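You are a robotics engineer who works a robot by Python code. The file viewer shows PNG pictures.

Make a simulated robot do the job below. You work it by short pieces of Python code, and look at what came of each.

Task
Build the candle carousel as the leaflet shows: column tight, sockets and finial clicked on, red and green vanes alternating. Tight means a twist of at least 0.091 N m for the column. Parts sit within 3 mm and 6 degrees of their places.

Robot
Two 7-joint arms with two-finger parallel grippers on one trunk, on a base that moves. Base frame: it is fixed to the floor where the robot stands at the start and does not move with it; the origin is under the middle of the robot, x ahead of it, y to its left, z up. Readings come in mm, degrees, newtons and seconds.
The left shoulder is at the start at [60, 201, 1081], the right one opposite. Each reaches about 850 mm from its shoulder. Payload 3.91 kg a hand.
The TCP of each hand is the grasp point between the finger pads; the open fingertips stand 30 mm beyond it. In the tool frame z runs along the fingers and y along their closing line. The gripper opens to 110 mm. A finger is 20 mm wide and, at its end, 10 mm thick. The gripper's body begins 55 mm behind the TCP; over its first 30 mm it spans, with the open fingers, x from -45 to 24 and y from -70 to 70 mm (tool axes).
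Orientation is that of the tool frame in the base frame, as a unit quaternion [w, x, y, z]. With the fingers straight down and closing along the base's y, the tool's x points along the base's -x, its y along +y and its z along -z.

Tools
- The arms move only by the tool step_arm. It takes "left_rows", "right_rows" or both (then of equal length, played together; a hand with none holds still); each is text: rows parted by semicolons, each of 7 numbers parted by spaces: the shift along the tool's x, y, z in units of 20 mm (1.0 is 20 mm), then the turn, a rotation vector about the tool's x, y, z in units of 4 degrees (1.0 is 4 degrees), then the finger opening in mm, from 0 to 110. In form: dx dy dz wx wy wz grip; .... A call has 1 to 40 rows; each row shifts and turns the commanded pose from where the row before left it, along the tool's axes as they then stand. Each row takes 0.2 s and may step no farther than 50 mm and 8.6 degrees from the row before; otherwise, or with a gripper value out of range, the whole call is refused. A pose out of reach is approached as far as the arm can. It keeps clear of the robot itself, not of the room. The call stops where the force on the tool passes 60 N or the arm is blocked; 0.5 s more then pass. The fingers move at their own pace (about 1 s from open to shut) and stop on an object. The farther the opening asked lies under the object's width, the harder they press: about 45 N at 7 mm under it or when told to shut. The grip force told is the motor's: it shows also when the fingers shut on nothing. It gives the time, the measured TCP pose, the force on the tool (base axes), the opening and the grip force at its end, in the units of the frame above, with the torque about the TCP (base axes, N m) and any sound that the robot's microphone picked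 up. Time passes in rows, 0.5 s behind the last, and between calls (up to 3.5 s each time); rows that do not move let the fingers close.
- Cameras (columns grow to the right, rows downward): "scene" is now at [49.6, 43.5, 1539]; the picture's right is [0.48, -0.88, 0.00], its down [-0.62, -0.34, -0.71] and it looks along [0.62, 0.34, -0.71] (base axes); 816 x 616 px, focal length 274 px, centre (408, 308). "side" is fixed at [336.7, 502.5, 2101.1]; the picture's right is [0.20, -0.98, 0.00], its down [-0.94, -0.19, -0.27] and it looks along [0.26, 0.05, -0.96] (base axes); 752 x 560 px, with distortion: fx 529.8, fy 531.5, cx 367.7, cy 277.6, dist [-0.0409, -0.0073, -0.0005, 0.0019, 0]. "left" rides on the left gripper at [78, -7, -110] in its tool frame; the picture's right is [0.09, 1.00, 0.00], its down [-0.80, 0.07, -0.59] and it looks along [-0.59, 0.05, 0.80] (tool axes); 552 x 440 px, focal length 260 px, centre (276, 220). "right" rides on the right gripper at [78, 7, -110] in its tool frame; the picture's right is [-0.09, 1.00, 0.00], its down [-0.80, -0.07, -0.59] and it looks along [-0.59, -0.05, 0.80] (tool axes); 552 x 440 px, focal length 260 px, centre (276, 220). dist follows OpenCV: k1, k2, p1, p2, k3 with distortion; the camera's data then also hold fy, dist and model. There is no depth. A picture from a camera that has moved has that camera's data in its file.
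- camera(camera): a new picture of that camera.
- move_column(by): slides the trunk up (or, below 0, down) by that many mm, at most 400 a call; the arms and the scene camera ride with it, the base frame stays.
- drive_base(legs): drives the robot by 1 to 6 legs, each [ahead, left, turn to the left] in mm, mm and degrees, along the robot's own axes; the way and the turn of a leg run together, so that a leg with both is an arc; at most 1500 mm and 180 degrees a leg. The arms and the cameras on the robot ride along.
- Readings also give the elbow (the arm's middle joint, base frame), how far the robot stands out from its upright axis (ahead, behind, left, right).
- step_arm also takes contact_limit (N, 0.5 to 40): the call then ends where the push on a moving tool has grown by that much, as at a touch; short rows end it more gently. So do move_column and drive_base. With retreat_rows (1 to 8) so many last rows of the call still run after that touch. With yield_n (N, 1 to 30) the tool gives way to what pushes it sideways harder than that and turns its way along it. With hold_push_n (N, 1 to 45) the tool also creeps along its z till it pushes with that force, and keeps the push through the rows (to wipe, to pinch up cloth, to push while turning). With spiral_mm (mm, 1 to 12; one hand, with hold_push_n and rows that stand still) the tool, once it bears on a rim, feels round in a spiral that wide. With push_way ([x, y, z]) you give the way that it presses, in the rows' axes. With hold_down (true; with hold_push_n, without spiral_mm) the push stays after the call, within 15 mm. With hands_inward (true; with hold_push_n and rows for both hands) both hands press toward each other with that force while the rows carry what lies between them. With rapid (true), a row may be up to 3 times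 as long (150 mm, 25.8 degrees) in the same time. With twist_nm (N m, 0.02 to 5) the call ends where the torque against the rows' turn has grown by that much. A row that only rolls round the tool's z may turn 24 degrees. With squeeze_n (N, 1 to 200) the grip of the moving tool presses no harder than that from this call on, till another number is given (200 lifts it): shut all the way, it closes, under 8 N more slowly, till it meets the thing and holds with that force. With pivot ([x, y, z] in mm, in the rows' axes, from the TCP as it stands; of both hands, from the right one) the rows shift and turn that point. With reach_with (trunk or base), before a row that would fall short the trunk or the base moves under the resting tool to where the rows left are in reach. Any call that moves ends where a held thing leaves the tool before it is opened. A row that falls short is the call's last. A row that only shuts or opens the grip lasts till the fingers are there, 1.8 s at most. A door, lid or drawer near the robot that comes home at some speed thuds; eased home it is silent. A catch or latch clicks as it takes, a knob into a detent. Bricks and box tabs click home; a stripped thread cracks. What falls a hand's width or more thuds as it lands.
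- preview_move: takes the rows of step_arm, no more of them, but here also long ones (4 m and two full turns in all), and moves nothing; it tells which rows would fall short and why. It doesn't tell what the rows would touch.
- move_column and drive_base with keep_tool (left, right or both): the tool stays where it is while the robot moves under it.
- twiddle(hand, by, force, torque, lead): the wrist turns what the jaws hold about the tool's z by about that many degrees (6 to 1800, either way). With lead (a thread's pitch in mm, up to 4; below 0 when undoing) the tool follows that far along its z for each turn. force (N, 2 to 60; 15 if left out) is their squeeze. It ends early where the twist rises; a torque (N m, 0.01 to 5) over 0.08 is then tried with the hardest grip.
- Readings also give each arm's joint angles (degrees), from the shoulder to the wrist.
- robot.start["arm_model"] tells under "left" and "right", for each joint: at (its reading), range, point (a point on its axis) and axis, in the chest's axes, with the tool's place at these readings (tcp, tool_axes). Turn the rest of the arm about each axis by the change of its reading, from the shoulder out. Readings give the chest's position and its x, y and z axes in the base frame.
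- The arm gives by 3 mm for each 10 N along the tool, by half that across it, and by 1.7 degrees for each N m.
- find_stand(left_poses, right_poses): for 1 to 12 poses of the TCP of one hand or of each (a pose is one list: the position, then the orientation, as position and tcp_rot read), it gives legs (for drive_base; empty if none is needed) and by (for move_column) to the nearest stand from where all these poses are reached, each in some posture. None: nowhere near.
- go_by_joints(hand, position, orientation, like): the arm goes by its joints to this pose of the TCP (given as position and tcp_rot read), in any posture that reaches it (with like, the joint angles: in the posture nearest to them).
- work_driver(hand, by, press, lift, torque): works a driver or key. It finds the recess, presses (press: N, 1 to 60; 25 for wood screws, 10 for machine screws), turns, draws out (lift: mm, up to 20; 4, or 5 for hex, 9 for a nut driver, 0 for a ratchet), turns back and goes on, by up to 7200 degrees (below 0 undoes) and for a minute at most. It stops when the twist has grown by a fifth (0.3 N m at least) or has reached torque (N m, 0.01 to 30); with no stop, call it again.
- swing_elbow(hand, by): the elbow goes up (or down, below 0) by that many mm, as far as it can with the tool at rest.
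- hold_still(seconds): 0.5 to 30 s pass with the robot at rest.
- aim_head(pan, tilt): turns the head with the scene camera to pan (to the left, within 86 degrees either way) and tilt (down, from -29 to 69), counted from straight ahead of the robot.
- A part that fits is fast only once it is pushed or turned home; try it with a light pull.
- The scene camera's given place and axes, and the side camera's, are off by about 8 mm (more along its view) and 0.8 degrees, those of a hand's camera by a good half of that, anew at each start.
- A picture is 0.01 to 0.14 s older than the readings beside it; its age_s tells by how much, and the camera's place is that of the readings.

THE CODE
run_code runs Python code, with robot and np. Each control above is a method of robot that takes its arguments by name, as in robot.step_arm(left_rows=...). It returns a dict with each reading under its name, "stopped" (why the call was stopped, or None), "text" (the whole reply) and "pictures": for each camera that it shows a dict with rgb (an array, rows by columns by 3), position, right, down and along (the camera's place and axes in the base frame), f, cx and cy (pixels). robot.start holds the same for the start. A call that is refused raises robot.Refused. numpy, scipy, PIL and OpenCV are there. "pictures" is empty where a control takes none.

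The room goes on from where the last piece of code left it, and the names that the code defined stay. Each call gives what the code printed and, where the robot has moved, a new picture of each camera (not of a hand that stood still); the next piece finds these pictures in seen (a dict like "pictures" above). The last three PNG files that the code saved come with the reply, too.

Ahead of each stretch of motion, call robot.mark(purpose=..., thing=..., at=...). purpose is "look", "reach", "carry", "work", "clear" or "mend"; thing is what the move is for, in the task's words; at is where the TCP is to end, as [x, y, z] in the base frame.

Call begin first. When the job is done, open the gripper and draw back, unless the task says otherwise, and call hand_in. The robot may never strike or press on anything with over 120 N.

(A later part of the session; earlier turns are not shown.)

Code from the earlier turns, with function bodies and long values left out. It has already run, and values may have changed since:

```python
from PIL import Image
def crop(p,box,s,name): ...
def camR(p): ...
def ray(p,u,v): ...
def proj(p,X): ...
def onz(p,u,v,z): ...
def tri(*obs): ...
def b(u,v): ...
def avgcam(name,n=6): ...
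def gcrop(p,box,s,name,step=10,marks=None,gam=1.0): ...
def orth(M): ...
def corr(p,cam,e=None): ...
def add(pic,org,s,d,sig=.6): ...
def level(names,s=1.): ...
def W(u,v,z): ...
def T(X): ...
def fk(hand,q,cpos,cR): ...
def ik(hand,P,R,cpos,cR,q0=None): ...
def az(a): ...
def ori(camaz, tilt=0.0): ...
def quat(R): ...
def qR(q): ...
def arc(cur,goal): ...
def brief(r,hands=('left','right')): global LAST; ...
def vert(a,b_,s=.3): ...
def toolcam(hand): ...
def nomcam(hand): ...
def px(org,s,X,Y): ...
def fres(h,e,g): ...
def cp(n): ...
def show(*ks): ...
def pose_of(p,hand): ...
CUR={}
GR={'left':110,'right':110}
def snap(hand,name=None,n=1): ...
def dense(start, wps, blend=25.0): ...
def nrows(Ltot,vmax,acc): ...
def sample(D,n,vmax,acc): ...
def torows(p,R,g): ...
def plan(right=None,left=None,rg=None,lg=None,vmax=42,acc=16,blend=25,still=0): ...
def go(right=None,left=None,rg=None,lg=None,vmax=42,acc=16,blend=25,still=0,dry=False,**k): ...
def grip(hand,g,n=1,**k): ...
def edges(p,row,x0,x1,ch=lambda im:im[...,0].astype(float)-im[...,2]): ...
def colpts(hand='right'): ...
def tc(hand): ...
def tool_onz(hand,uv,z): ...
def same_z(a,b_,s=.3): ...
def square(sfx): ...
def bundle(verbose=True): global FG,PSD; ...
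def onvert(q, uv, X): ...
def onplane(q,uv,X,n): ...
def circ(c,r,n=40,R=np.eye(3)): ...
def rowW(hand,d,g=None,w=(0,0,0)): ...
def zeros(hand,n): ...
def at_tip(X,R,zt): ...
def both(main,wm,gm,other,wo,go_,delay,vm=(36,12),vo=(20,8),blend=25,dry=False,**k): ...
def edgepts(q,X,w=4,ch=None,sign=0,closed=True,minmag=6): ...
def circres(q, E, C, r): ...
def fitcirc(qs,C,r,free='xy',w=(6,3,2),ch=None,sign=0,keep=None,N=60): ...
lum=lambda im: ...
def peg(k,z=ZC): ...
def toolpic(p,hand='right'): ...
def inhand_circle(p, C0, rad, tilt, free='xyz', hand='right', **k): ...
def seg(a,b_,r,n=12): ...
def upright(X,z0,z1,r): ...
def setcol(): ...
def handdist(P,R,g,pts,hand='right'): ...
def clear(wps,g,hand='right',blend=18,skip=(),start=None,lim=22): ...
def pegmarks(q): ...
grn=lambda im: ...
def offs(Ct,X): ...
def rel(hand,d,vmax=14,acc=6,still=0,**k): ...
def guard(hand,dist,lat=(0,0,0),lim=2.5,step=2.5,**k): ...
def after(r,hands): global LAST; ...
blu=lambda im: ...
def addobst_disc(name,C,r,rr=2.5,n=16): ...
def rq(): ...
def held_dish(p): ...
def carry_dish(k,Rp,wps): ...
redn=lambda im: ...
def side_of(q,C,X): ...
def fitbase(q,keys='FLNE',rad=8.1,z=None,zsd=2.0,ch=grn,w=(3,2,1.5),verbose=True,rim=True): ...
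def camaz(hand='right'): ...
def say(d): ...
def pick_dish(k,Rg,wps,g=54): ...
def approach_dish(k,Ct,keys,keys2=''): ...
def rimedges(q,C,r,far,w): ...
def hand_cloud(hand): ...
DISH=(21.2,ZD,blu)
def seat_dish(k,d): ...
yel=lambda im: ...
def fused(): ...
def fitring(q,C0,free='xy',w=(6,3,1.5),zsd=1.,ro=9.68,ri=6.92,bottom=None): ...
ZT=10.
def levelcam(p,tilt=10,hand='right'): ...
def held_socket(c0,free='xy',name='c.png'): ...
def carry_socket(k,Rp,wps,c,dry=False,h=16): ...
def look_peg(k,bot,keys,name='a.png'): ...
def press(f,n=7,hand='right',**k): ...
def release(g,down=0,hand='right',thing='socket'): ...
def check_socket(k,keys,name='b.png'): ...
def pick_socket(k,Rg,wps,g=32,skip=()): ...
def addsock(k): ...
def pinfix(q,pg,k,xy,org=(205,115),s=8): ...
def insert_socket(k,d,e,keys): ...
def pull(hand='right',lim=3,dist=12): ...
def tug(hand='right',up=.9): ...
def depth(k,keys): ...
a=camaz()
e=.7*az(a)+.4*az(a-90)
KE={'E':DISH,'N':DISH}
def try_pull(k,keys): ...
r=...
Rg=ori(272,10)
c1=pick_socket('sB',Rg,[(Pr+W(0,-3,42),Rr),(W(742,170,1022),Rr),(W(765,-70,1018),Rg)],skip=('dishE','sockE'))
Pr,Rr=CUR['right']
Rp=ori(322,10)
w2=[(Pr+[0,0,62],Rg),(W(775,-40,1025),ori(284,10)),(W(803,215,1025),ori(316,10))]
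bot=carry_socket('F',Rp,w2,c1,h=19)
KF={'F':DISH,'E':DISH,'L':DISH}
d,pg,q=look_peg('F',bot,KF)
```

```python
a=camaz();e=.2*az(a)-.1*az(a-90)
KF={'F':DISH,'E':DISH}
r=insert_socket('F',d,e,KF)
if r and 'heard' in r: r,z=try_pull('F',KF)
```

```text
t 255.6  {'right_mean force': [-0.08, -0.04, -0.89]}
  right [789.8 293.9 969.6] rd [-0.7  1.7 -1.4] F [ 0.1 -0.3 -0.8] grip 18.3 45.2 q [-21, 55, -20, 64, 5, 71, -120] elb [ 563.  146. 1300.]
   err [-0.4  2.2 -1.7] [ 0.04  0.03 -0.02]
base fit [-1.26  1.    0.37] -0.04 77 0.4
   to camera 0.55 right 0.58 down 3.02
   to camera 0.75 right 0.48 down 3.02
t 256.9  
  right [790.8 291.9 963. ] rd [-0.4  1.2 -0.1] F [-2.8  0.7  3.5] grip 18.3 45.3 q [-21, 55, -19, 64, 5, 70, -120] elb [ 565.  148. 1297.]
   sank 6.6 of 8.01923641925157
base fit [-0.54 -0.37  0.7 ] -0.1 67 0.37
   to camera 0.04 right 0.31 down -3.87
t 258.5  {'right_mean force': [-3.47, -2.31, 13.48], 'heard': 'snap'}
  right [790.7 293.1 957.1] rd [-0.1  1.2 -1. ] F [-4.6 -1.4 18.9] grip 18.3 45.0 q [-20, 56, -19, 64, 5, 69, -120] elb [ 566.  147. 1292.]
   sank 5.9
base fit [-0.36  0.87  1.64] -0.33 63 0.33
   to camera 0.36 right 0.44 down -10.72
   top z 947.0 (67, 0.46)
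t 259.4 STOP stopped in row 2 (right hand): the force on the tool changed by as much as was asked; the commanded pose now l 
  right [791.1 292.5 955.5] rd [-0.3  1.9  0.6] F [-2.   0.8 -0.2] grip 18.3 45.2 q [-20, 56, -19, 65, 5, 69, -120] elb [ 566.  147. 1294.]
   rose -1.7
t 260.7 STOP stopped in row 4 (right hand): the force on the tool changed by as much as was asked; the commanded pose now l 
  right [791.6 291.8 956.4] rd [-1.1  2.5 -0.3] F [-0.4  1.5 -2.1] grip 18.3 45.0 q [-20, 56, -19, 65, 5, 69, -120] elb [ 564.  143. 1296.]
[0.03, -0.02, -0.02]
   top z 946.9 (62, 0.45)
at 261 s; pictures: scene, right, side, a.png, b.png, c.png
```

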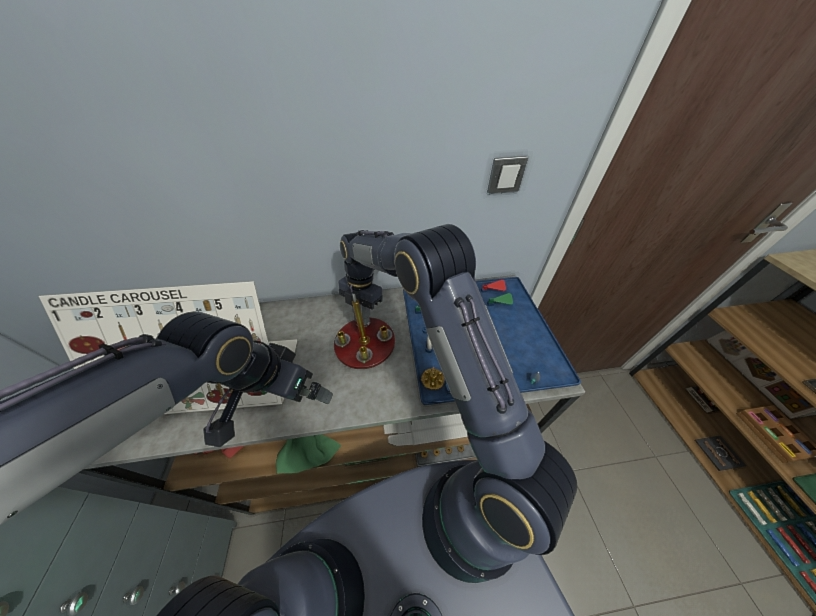

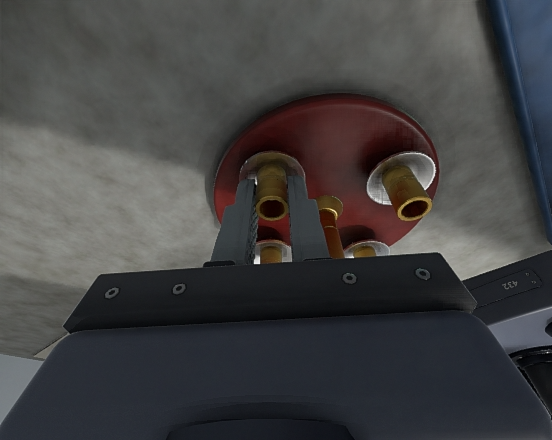

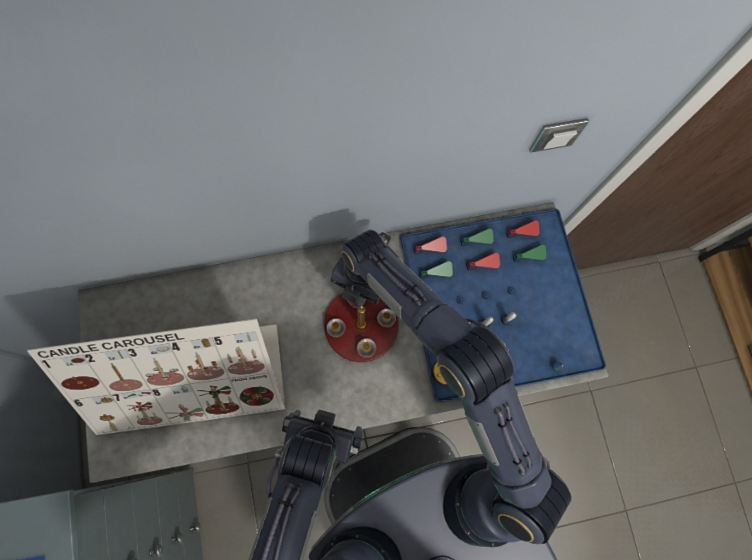

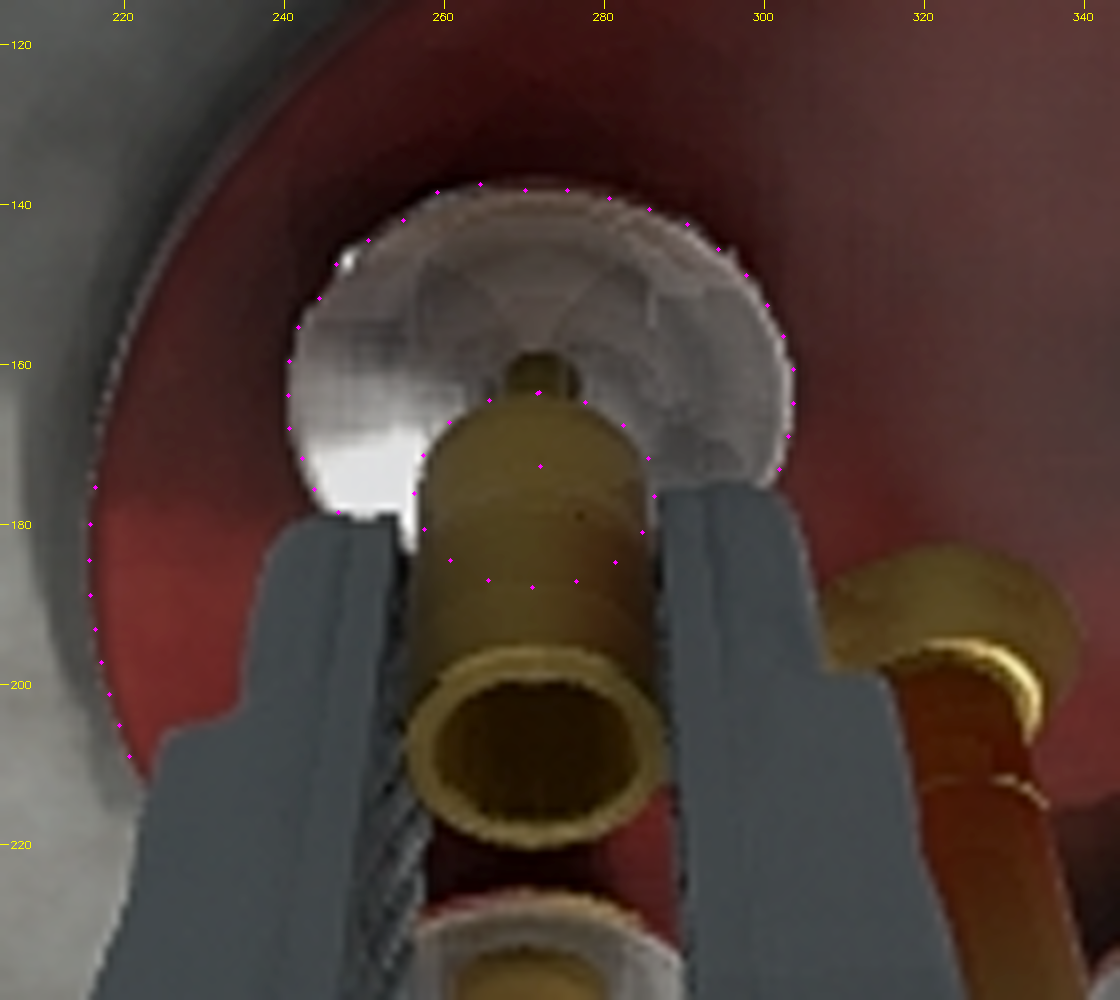

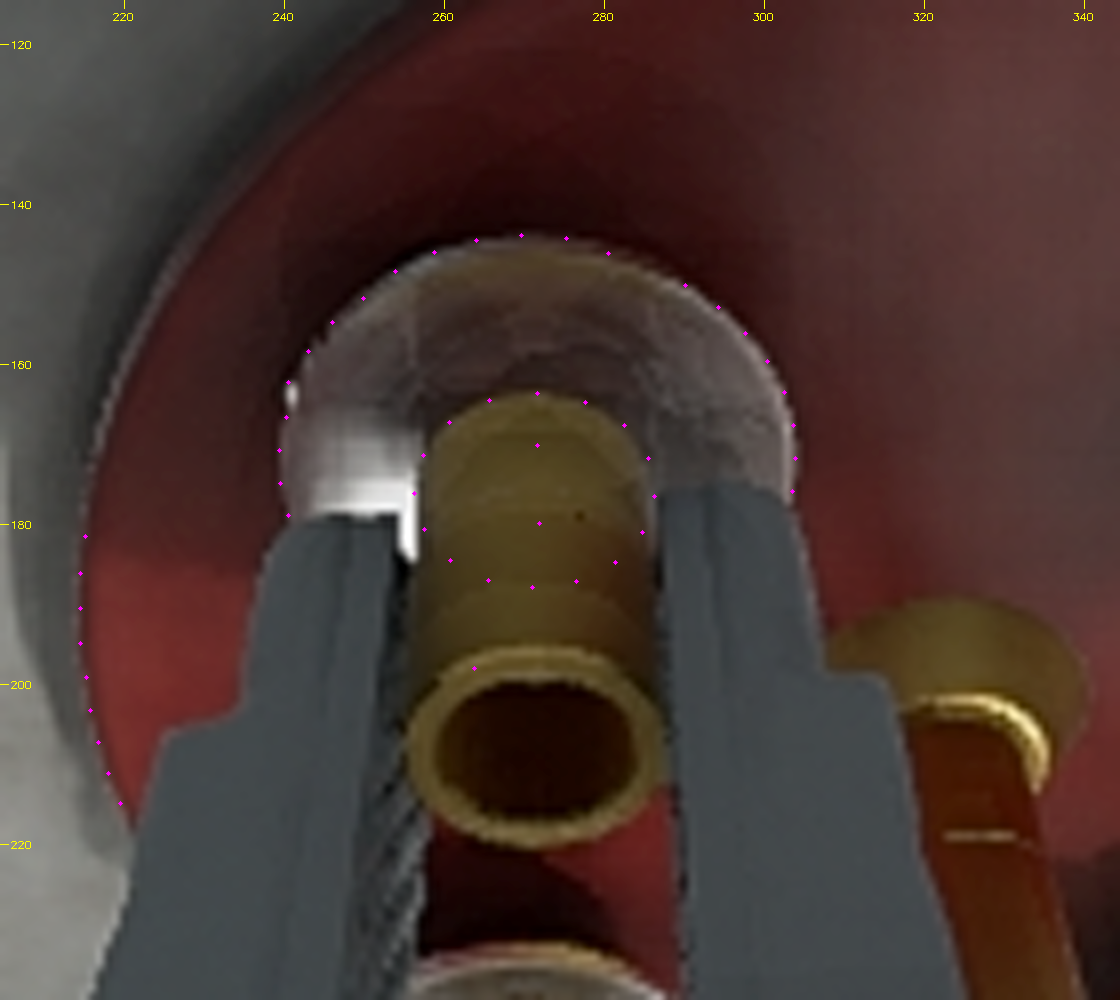

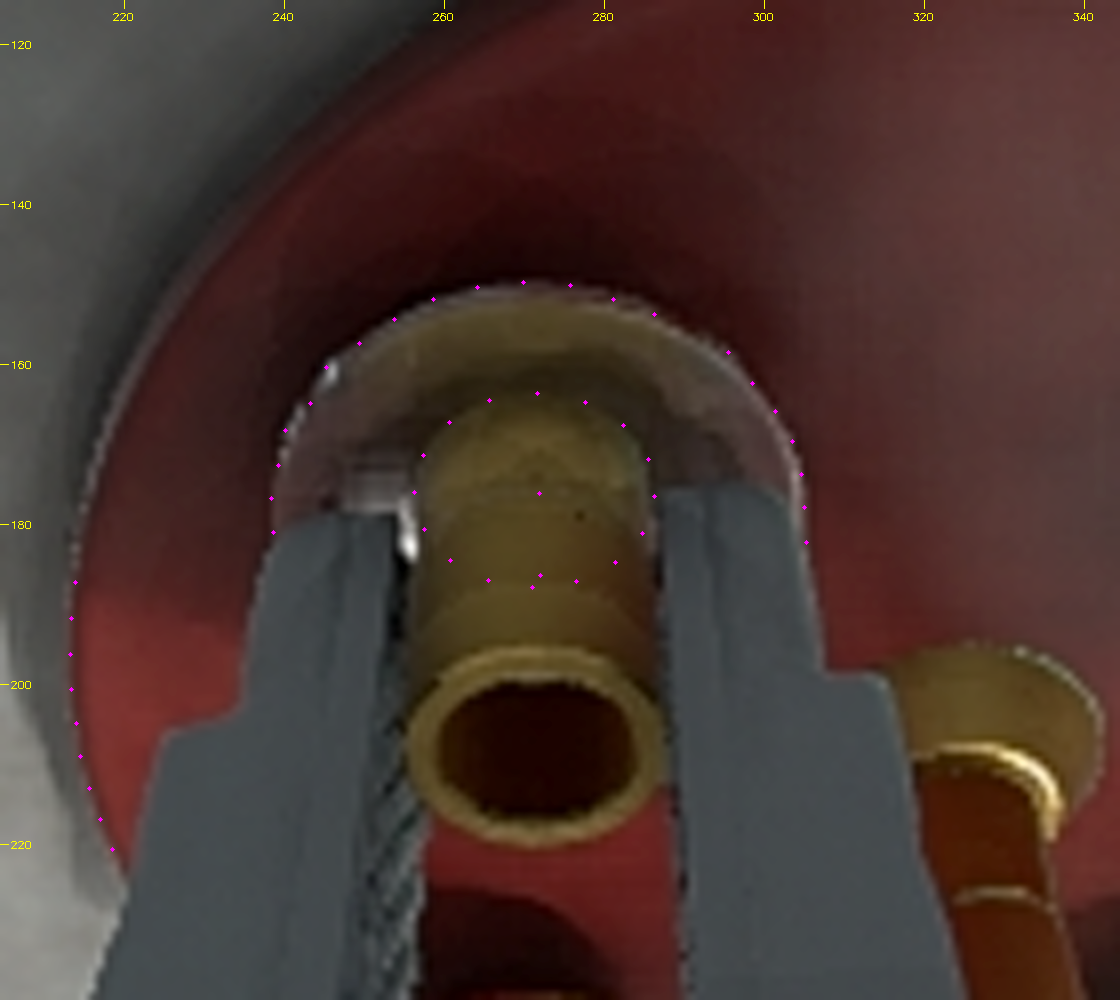

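```python
import inspect
names=['go','both','rel','guard','press','pull','try_pull','grip','release','clear','addsock','fitbase','fitring','look_peg','held_socket','insert_socket','depth','at_tip','snap','fused','tc','levelcam','gcrop','ori','offs','say','peg','upright','seg','hand_cloud','circ','edgepts','fitcirc','tri','onz','proj','px','cp','corr','rq','rowW','zeros','after','add','bundle','show','camaz']
ps=robot.camera(camera='scene')['pictures']['scene'];pd=robot.camera(camera='side')['pictures']['side']
Image.fromarray(ps['rgb']).resize((1632,1232),Image.BICUBIC).save('a.png')
Image.fromarray(pd['rgb']).resize((1504,1120),Image.BICUBIC).save('b.png')
pl=snap('left');pr=snap('right')
Image.fromarray(np.hstack([pl['rgb'],pr['rgb']])).resize((1656,660),Image.BICUBIC).save('c.png')
```

```text
at 261 s; pictures: a.png, b.png, c.png
```

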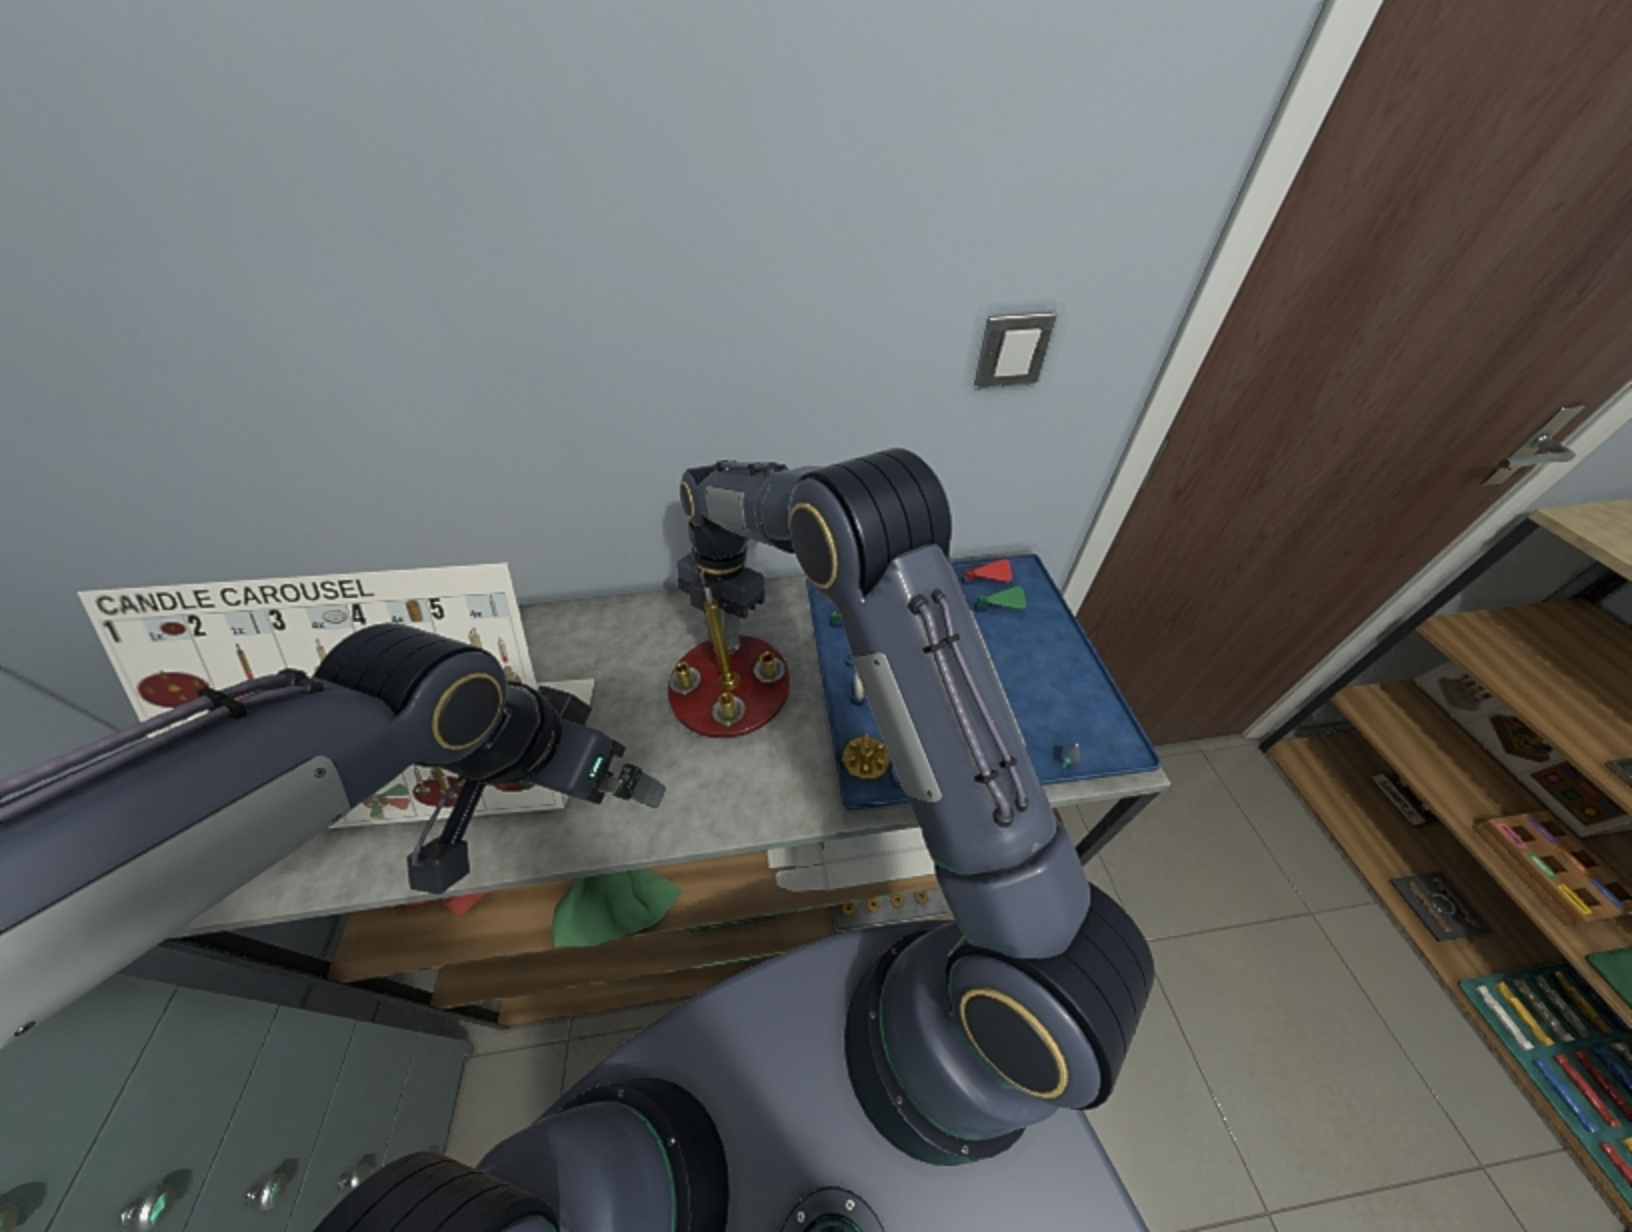

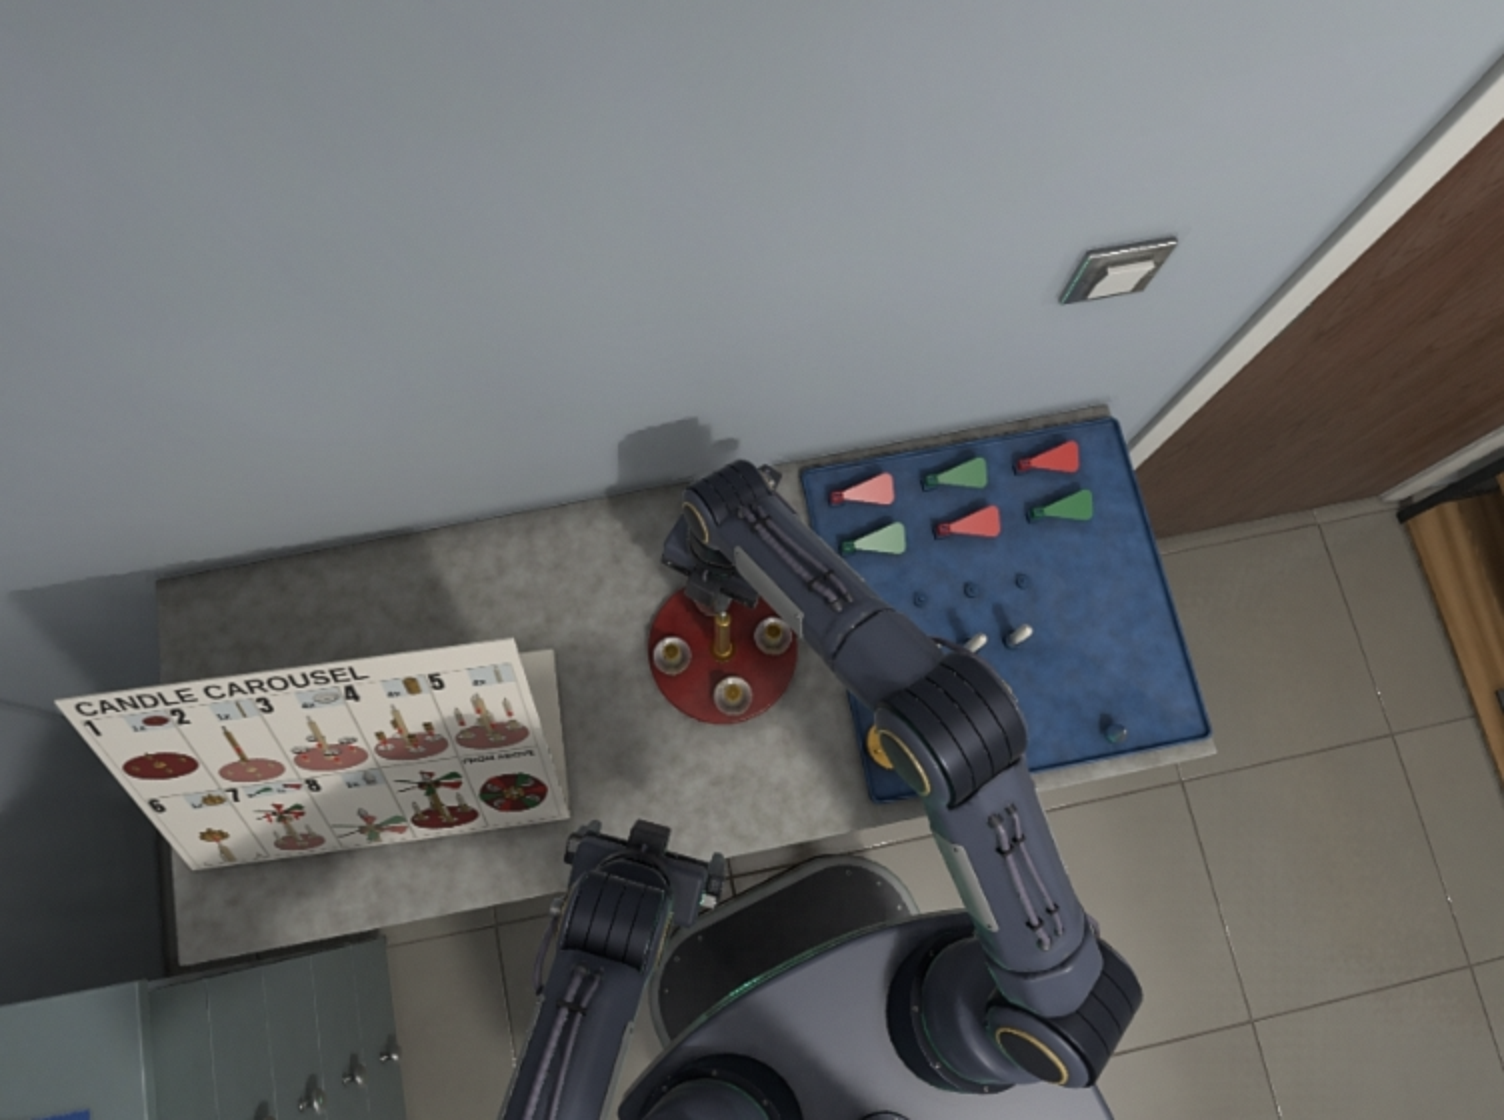

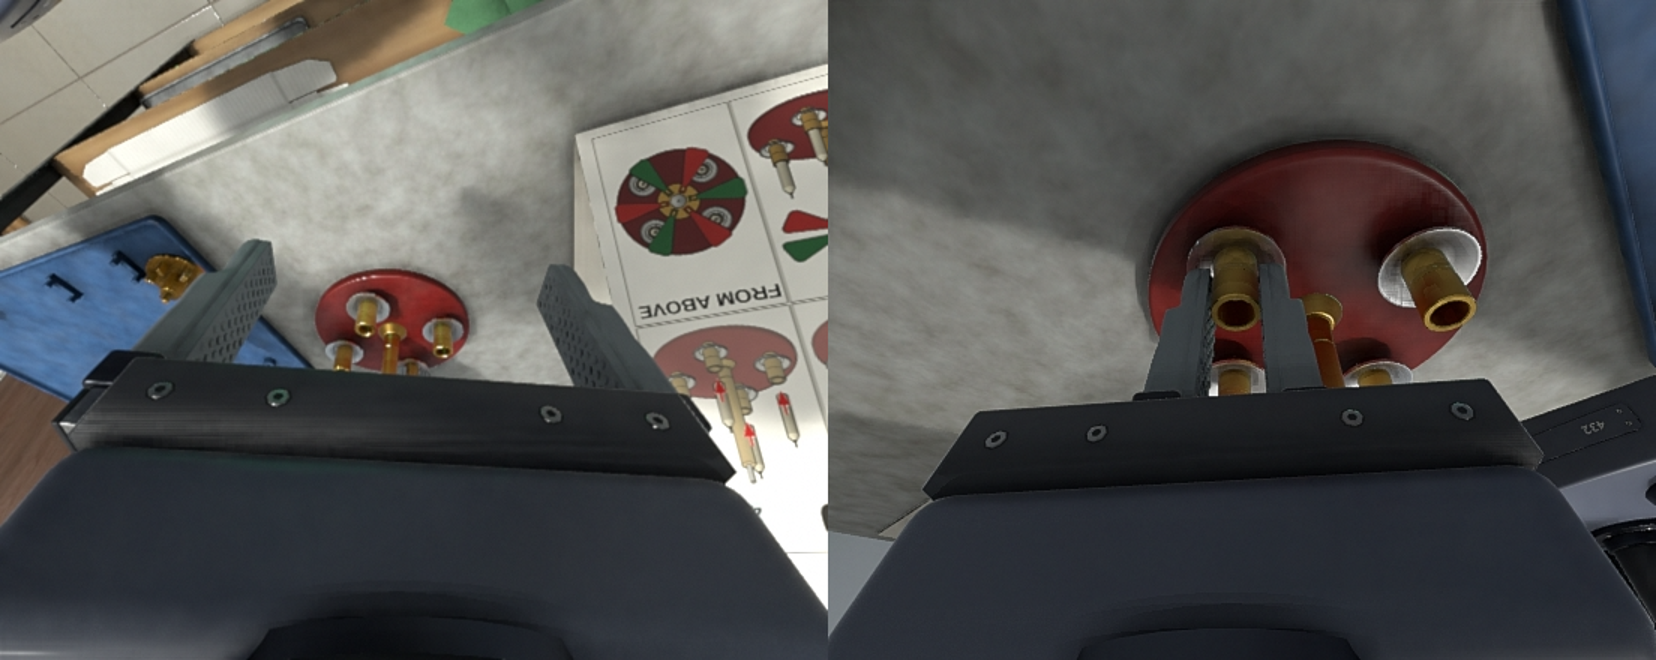

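```python
release(32,.4);addsock('F')
P,R=CUR['right'];Rp=ori(142,10)
pre=at_tip(peg('L',946.8+30),Rp,ZT)
wps=[(P+[0,0,42]+3*az(340),R),(W(805,235,1012),ori(305,10)),(W(735,190,1030),ori(255,10)),(W(645,245,1030),ori(185,10)),(W(675,350,1010),ori(147,10)),(pre,Rp)]
clear(wps,32,blend=25,lim=40)
sm=go(right=wps,dry=True,blend=25)
print(T(pre))
```

```text
t 261.3  
  right [791.2 290.9 956.4] rd [-0.2  2.  -0.3] F [ 0.7 -0.2  0.1] grip 32.2 0.0 q [-20, 56, -19, 65, 5, 69, -120] elb [ 564.  143. 1296.]
clear {'column': (5.8, 'motor', 0.0), 'lefthand': (28.3, 'cam', 0.92), 'dishL': (33.8, 'finger+1', 1.0), 'sockN': (36.7, 'finger-1', 0.91), 'sockL': (12.0, 'finger+1', 1.0), 'dishE': (34.0, 'finger+1', 0.0), 'dishF': (3.7, 'finger-1', 0.0), 'sockF': (5.5, 'finger-1', 0.0)}
28 rows; every row is in reach
[730.25 350.58 986.65]
at 261 s; pictures: scene, right, side
```

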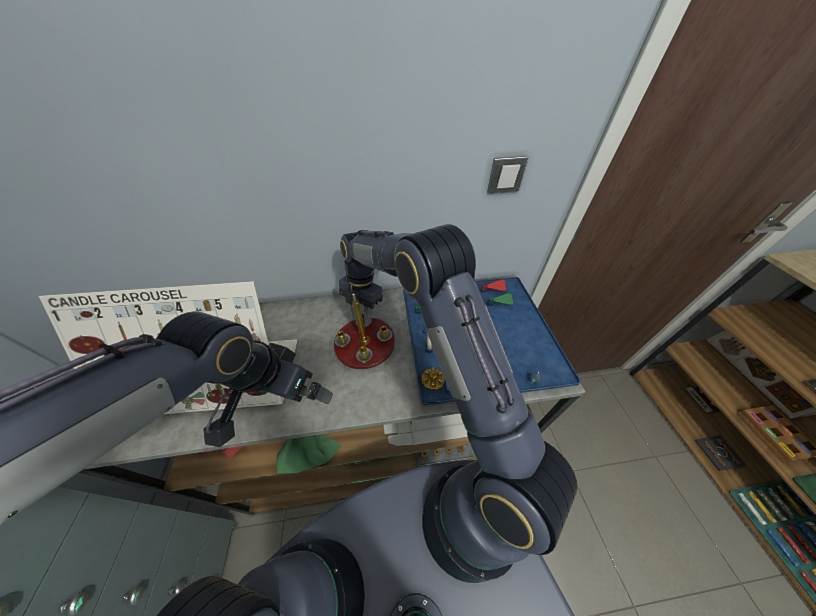

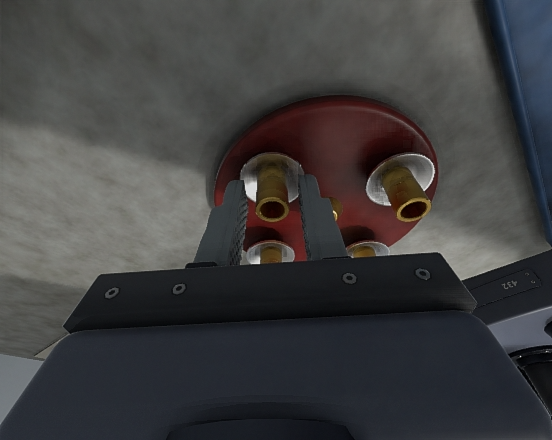

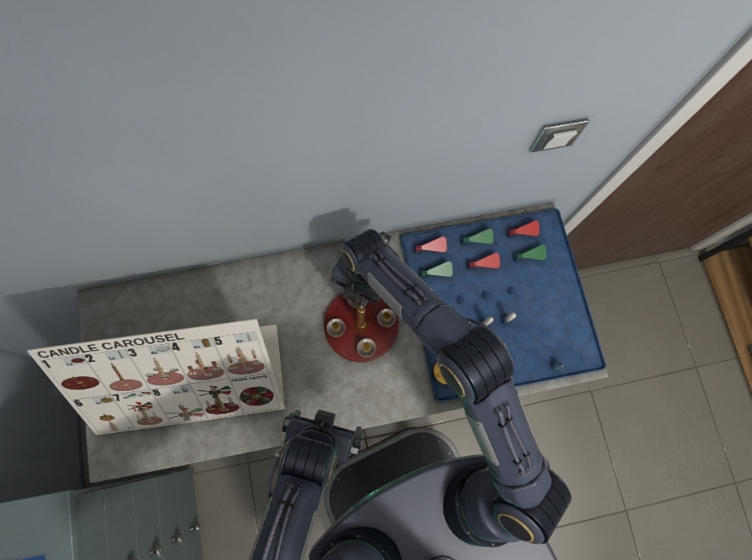

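```python
clear(wps[1:],32,blend=25,lim=40,start=wps[0])
robot.mark(purpose='mend',thing='socket',at=pre.tolist())
r=go(right=wps,blend=25,still=2)
keys={'L':DISH,'N':DISH}
q=rq();pg,Es=fitbase(q,keys,w=(5,3,1.5));C,E2,info=fitring(q,pg('L',946.8),w=(4,3,1.5));print(T(C),T(pg('L',946.8)),info)
gcrop(q,(170,90,400,250),5,'a.png',step=20,gam=.9,marks=np.vstack(list(Es.values())+E2))
```

```text
clear {'column': (8.0, 'motor', 0.98), 'lefthand': (28.5, 'cam', 0.87), 'dishL': (33.8, 'finger+1', 1.0), 'sockN': (36.5, 'finger-1', 0.9), 'sockL': (12.1, 'finger+1', 1.0), 'sockF': (22.1, 'finger+1', 0.0)}
t 267.7  {'right_mean force': [0.06, 0.21, 0.14]}
  right [729.9 352.6 987.4] rd [ 1.2  0.8 -2.6] F [-0.2  0.6  0.5] grip 32.2 0.0 q [-60, 69, -65, 77, 33, 65, 55] elb [ 413.  301. 1291.]
   err [-0.4  2.   0.7] [ 0.12  0.09 -0.13]
base fit [0.52 0.69 1.31] 0.01 101 0.21
[731.92 350.22 948.11] [732.13 350.2  948.11] (88, 0.15)
at 268 s; pictures: scene, right, side, a.png
```

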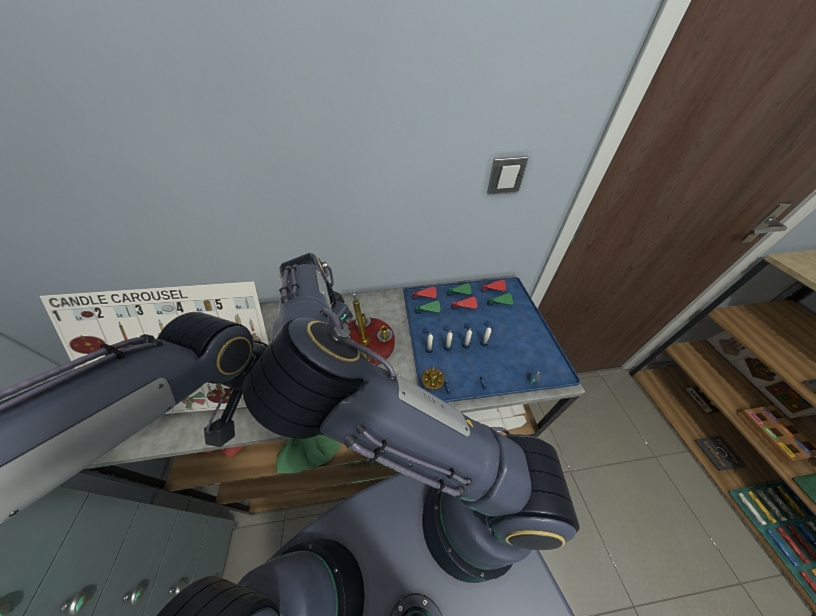

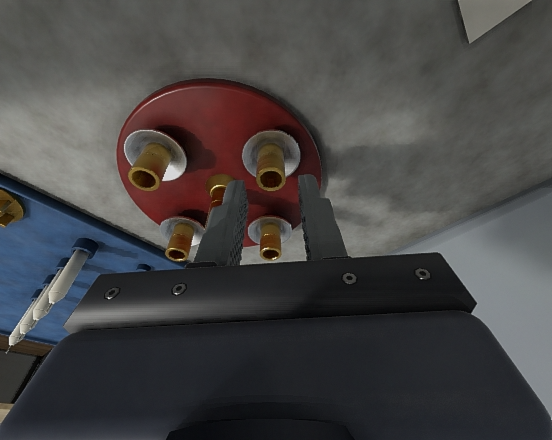

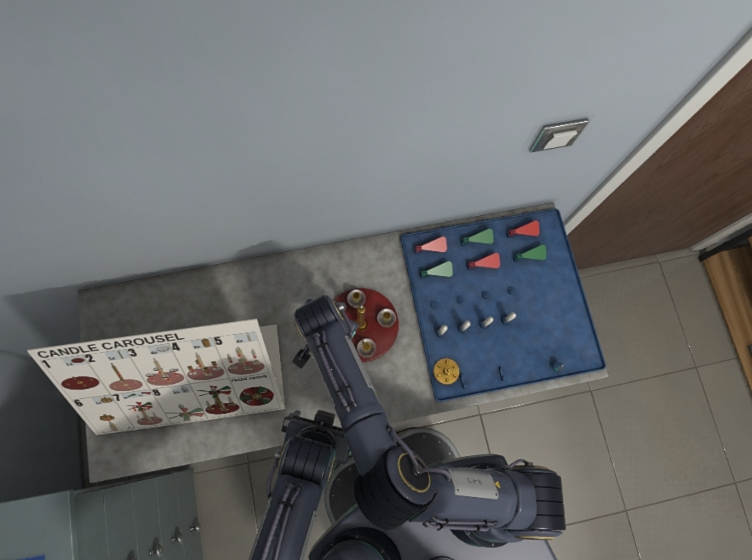

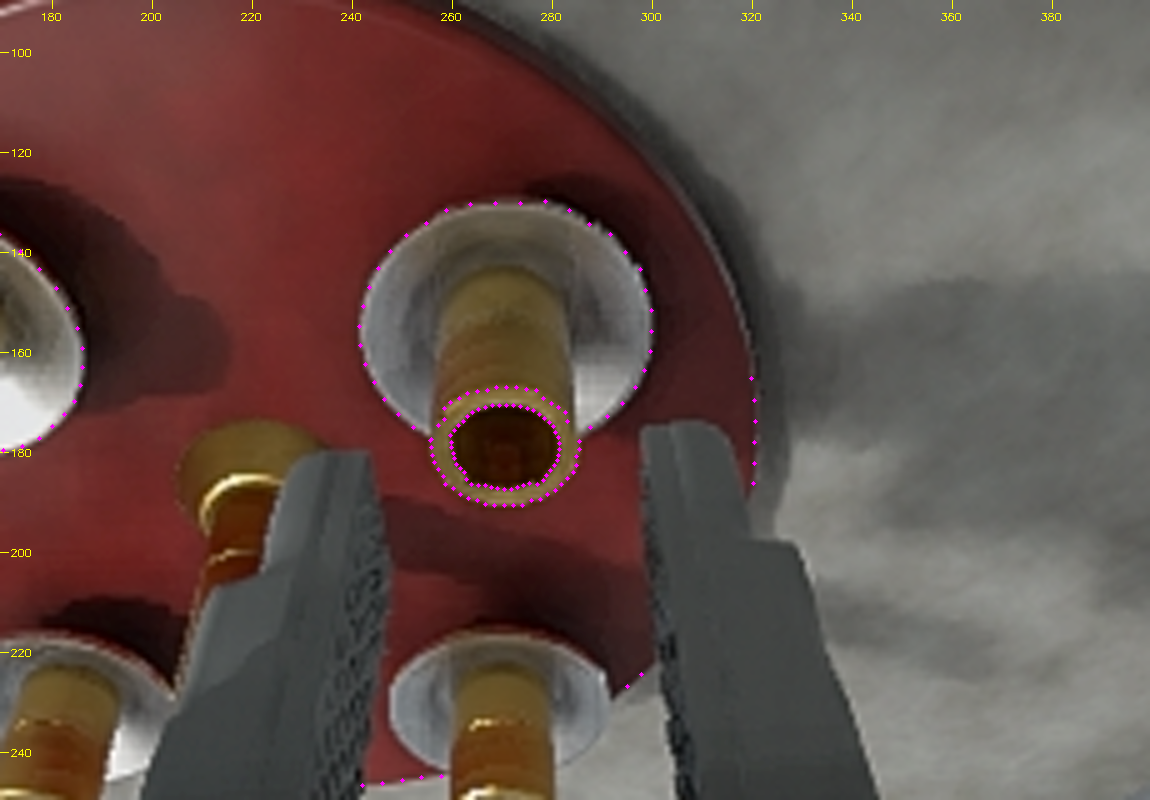

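```python
tg=at_tip(C,Rp,ZT)
robot.mark(purpose='mend',thing='socket',at=tg.tolist())
r=go(right=[(tg,Rp)],vmax=14,acc=6,still=2)
q=rq();pg,Es=fitbase(q,keys,w=(4,2,1.5));C,E2,info=fitring(q,pg('L',946.8),w=(4,3,1.5));P,R=CUR['right'];print(T(C),T(pg('L',946.8)),info,R.T@(C-P))
gcrop(q,(205,115,345,240),8,'a.png',step=20,gam=.9,marks=np.vstack(list(Es.values())+E2))
```

```text
t 269.0  {'right_mean force': [0.15, 0.27, 0.08]}
  right [731.8 351.2 957.8] rd [-0.1  2.1 -1.9] F [ 0.4 -0.5 -0.6] grip 32.2 0.1 q [-59, 71, -63, 78, 34, 61, 55] elb [ 421.  309. 1280.]
   err [ 1.3 -0.1 -0.1] [ 0.05  0.1  -0.08]
base fit [ 0.67 -0.44  1.09] -0.06 74 0.24
[732.44 349.44 947.89] [732.34 349.08 947.89] (81, 0.38) [ 0.18 -1.   10.07]
at 269 s; pictures: scene, right, side, a.png
```

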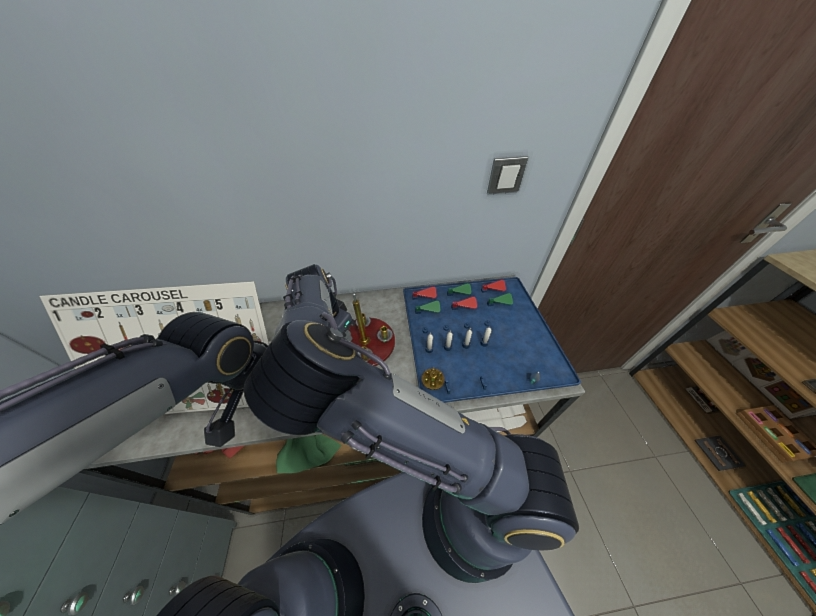

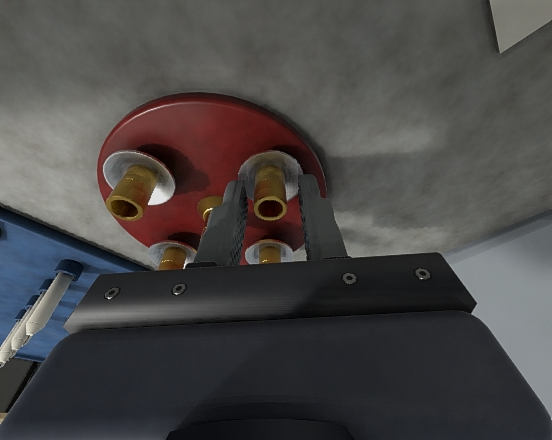

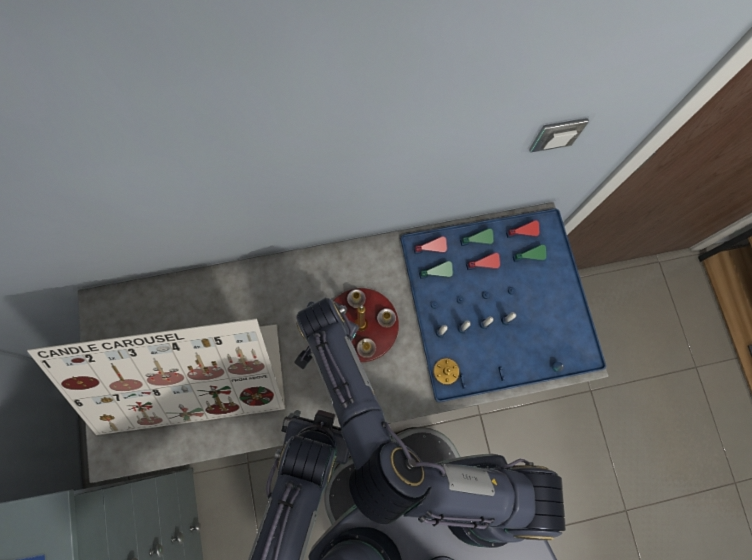

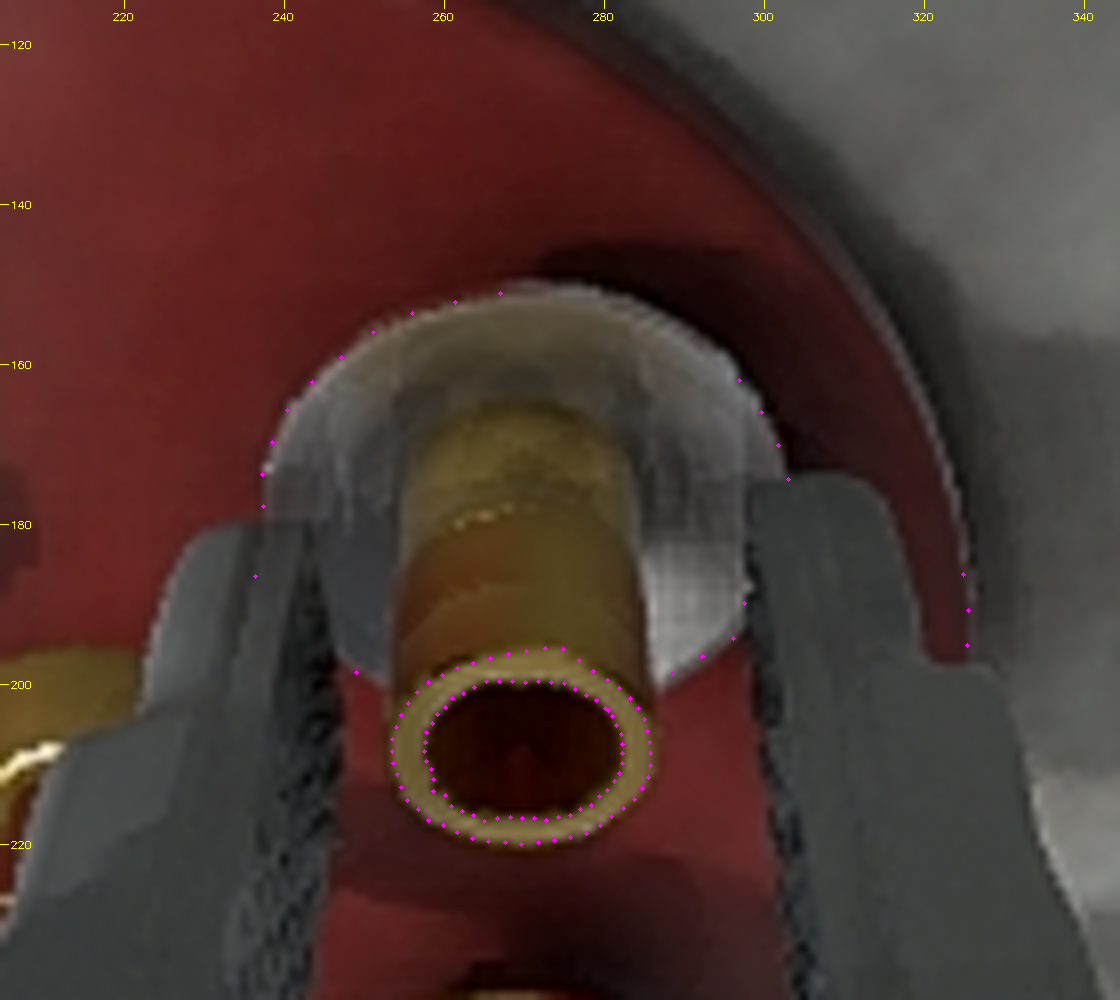

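```python
r=robot.step_arm(right_rows='0 -0.04 0 0 0 0 32; 0 0 0 0 0 0 0');GR['right']=0;after(r,['right'])
depth('L',keys)
c1=held_socket([0.2,0,10],'xy','c.png')
robot.mark(purpose='mend',thing='socket',at=(CUR['right'][0]+[0,0,14]).tolist())
z0=CUR['right'][0][2]
r=robot.step_arm(right_rows='; '.join([rowW('right',[0,0,1.0])]*14),contact_limit=10);after(r,['right']);print(r['right_wrist_torque'],'rose',CUR['right'][0][2]-z0)
depth('L',keys)
gcrop(rq(),(85,80,345,260),5,'a.png',step=20,gam=.9)
```

```text
t 269.9  
  right [729.9 350.4 958.4] rd [-0.3  2.2 -1.8] F [-1.3 -0.4  1.7] grip 18.9 45.1 q [-59, 71, -63, 79, 34, 61, 55] elb [ 420.  308. 1282.]
   top z 946.8 (87, 0.39)
held [-0.83  0.12 10.18] (83, 0.38)
t 273.1  {'heard': 'pop'}
  right [729.2 350.7 971.7] rd [ 1.3  0.9 -2.4] F [-0.2 -0.3 -0.1] grip 18.9 45.1 q [-60, 70, -64, 78, 33, 62, 55] elb [ 417.  302. 1286.]
[0.05, 0.02, -0.01] rose 13.326736251092257
   top z 943.2 (18, 0.51)
at 273 s; pictures: scene, right, side, c.png, a.png
```

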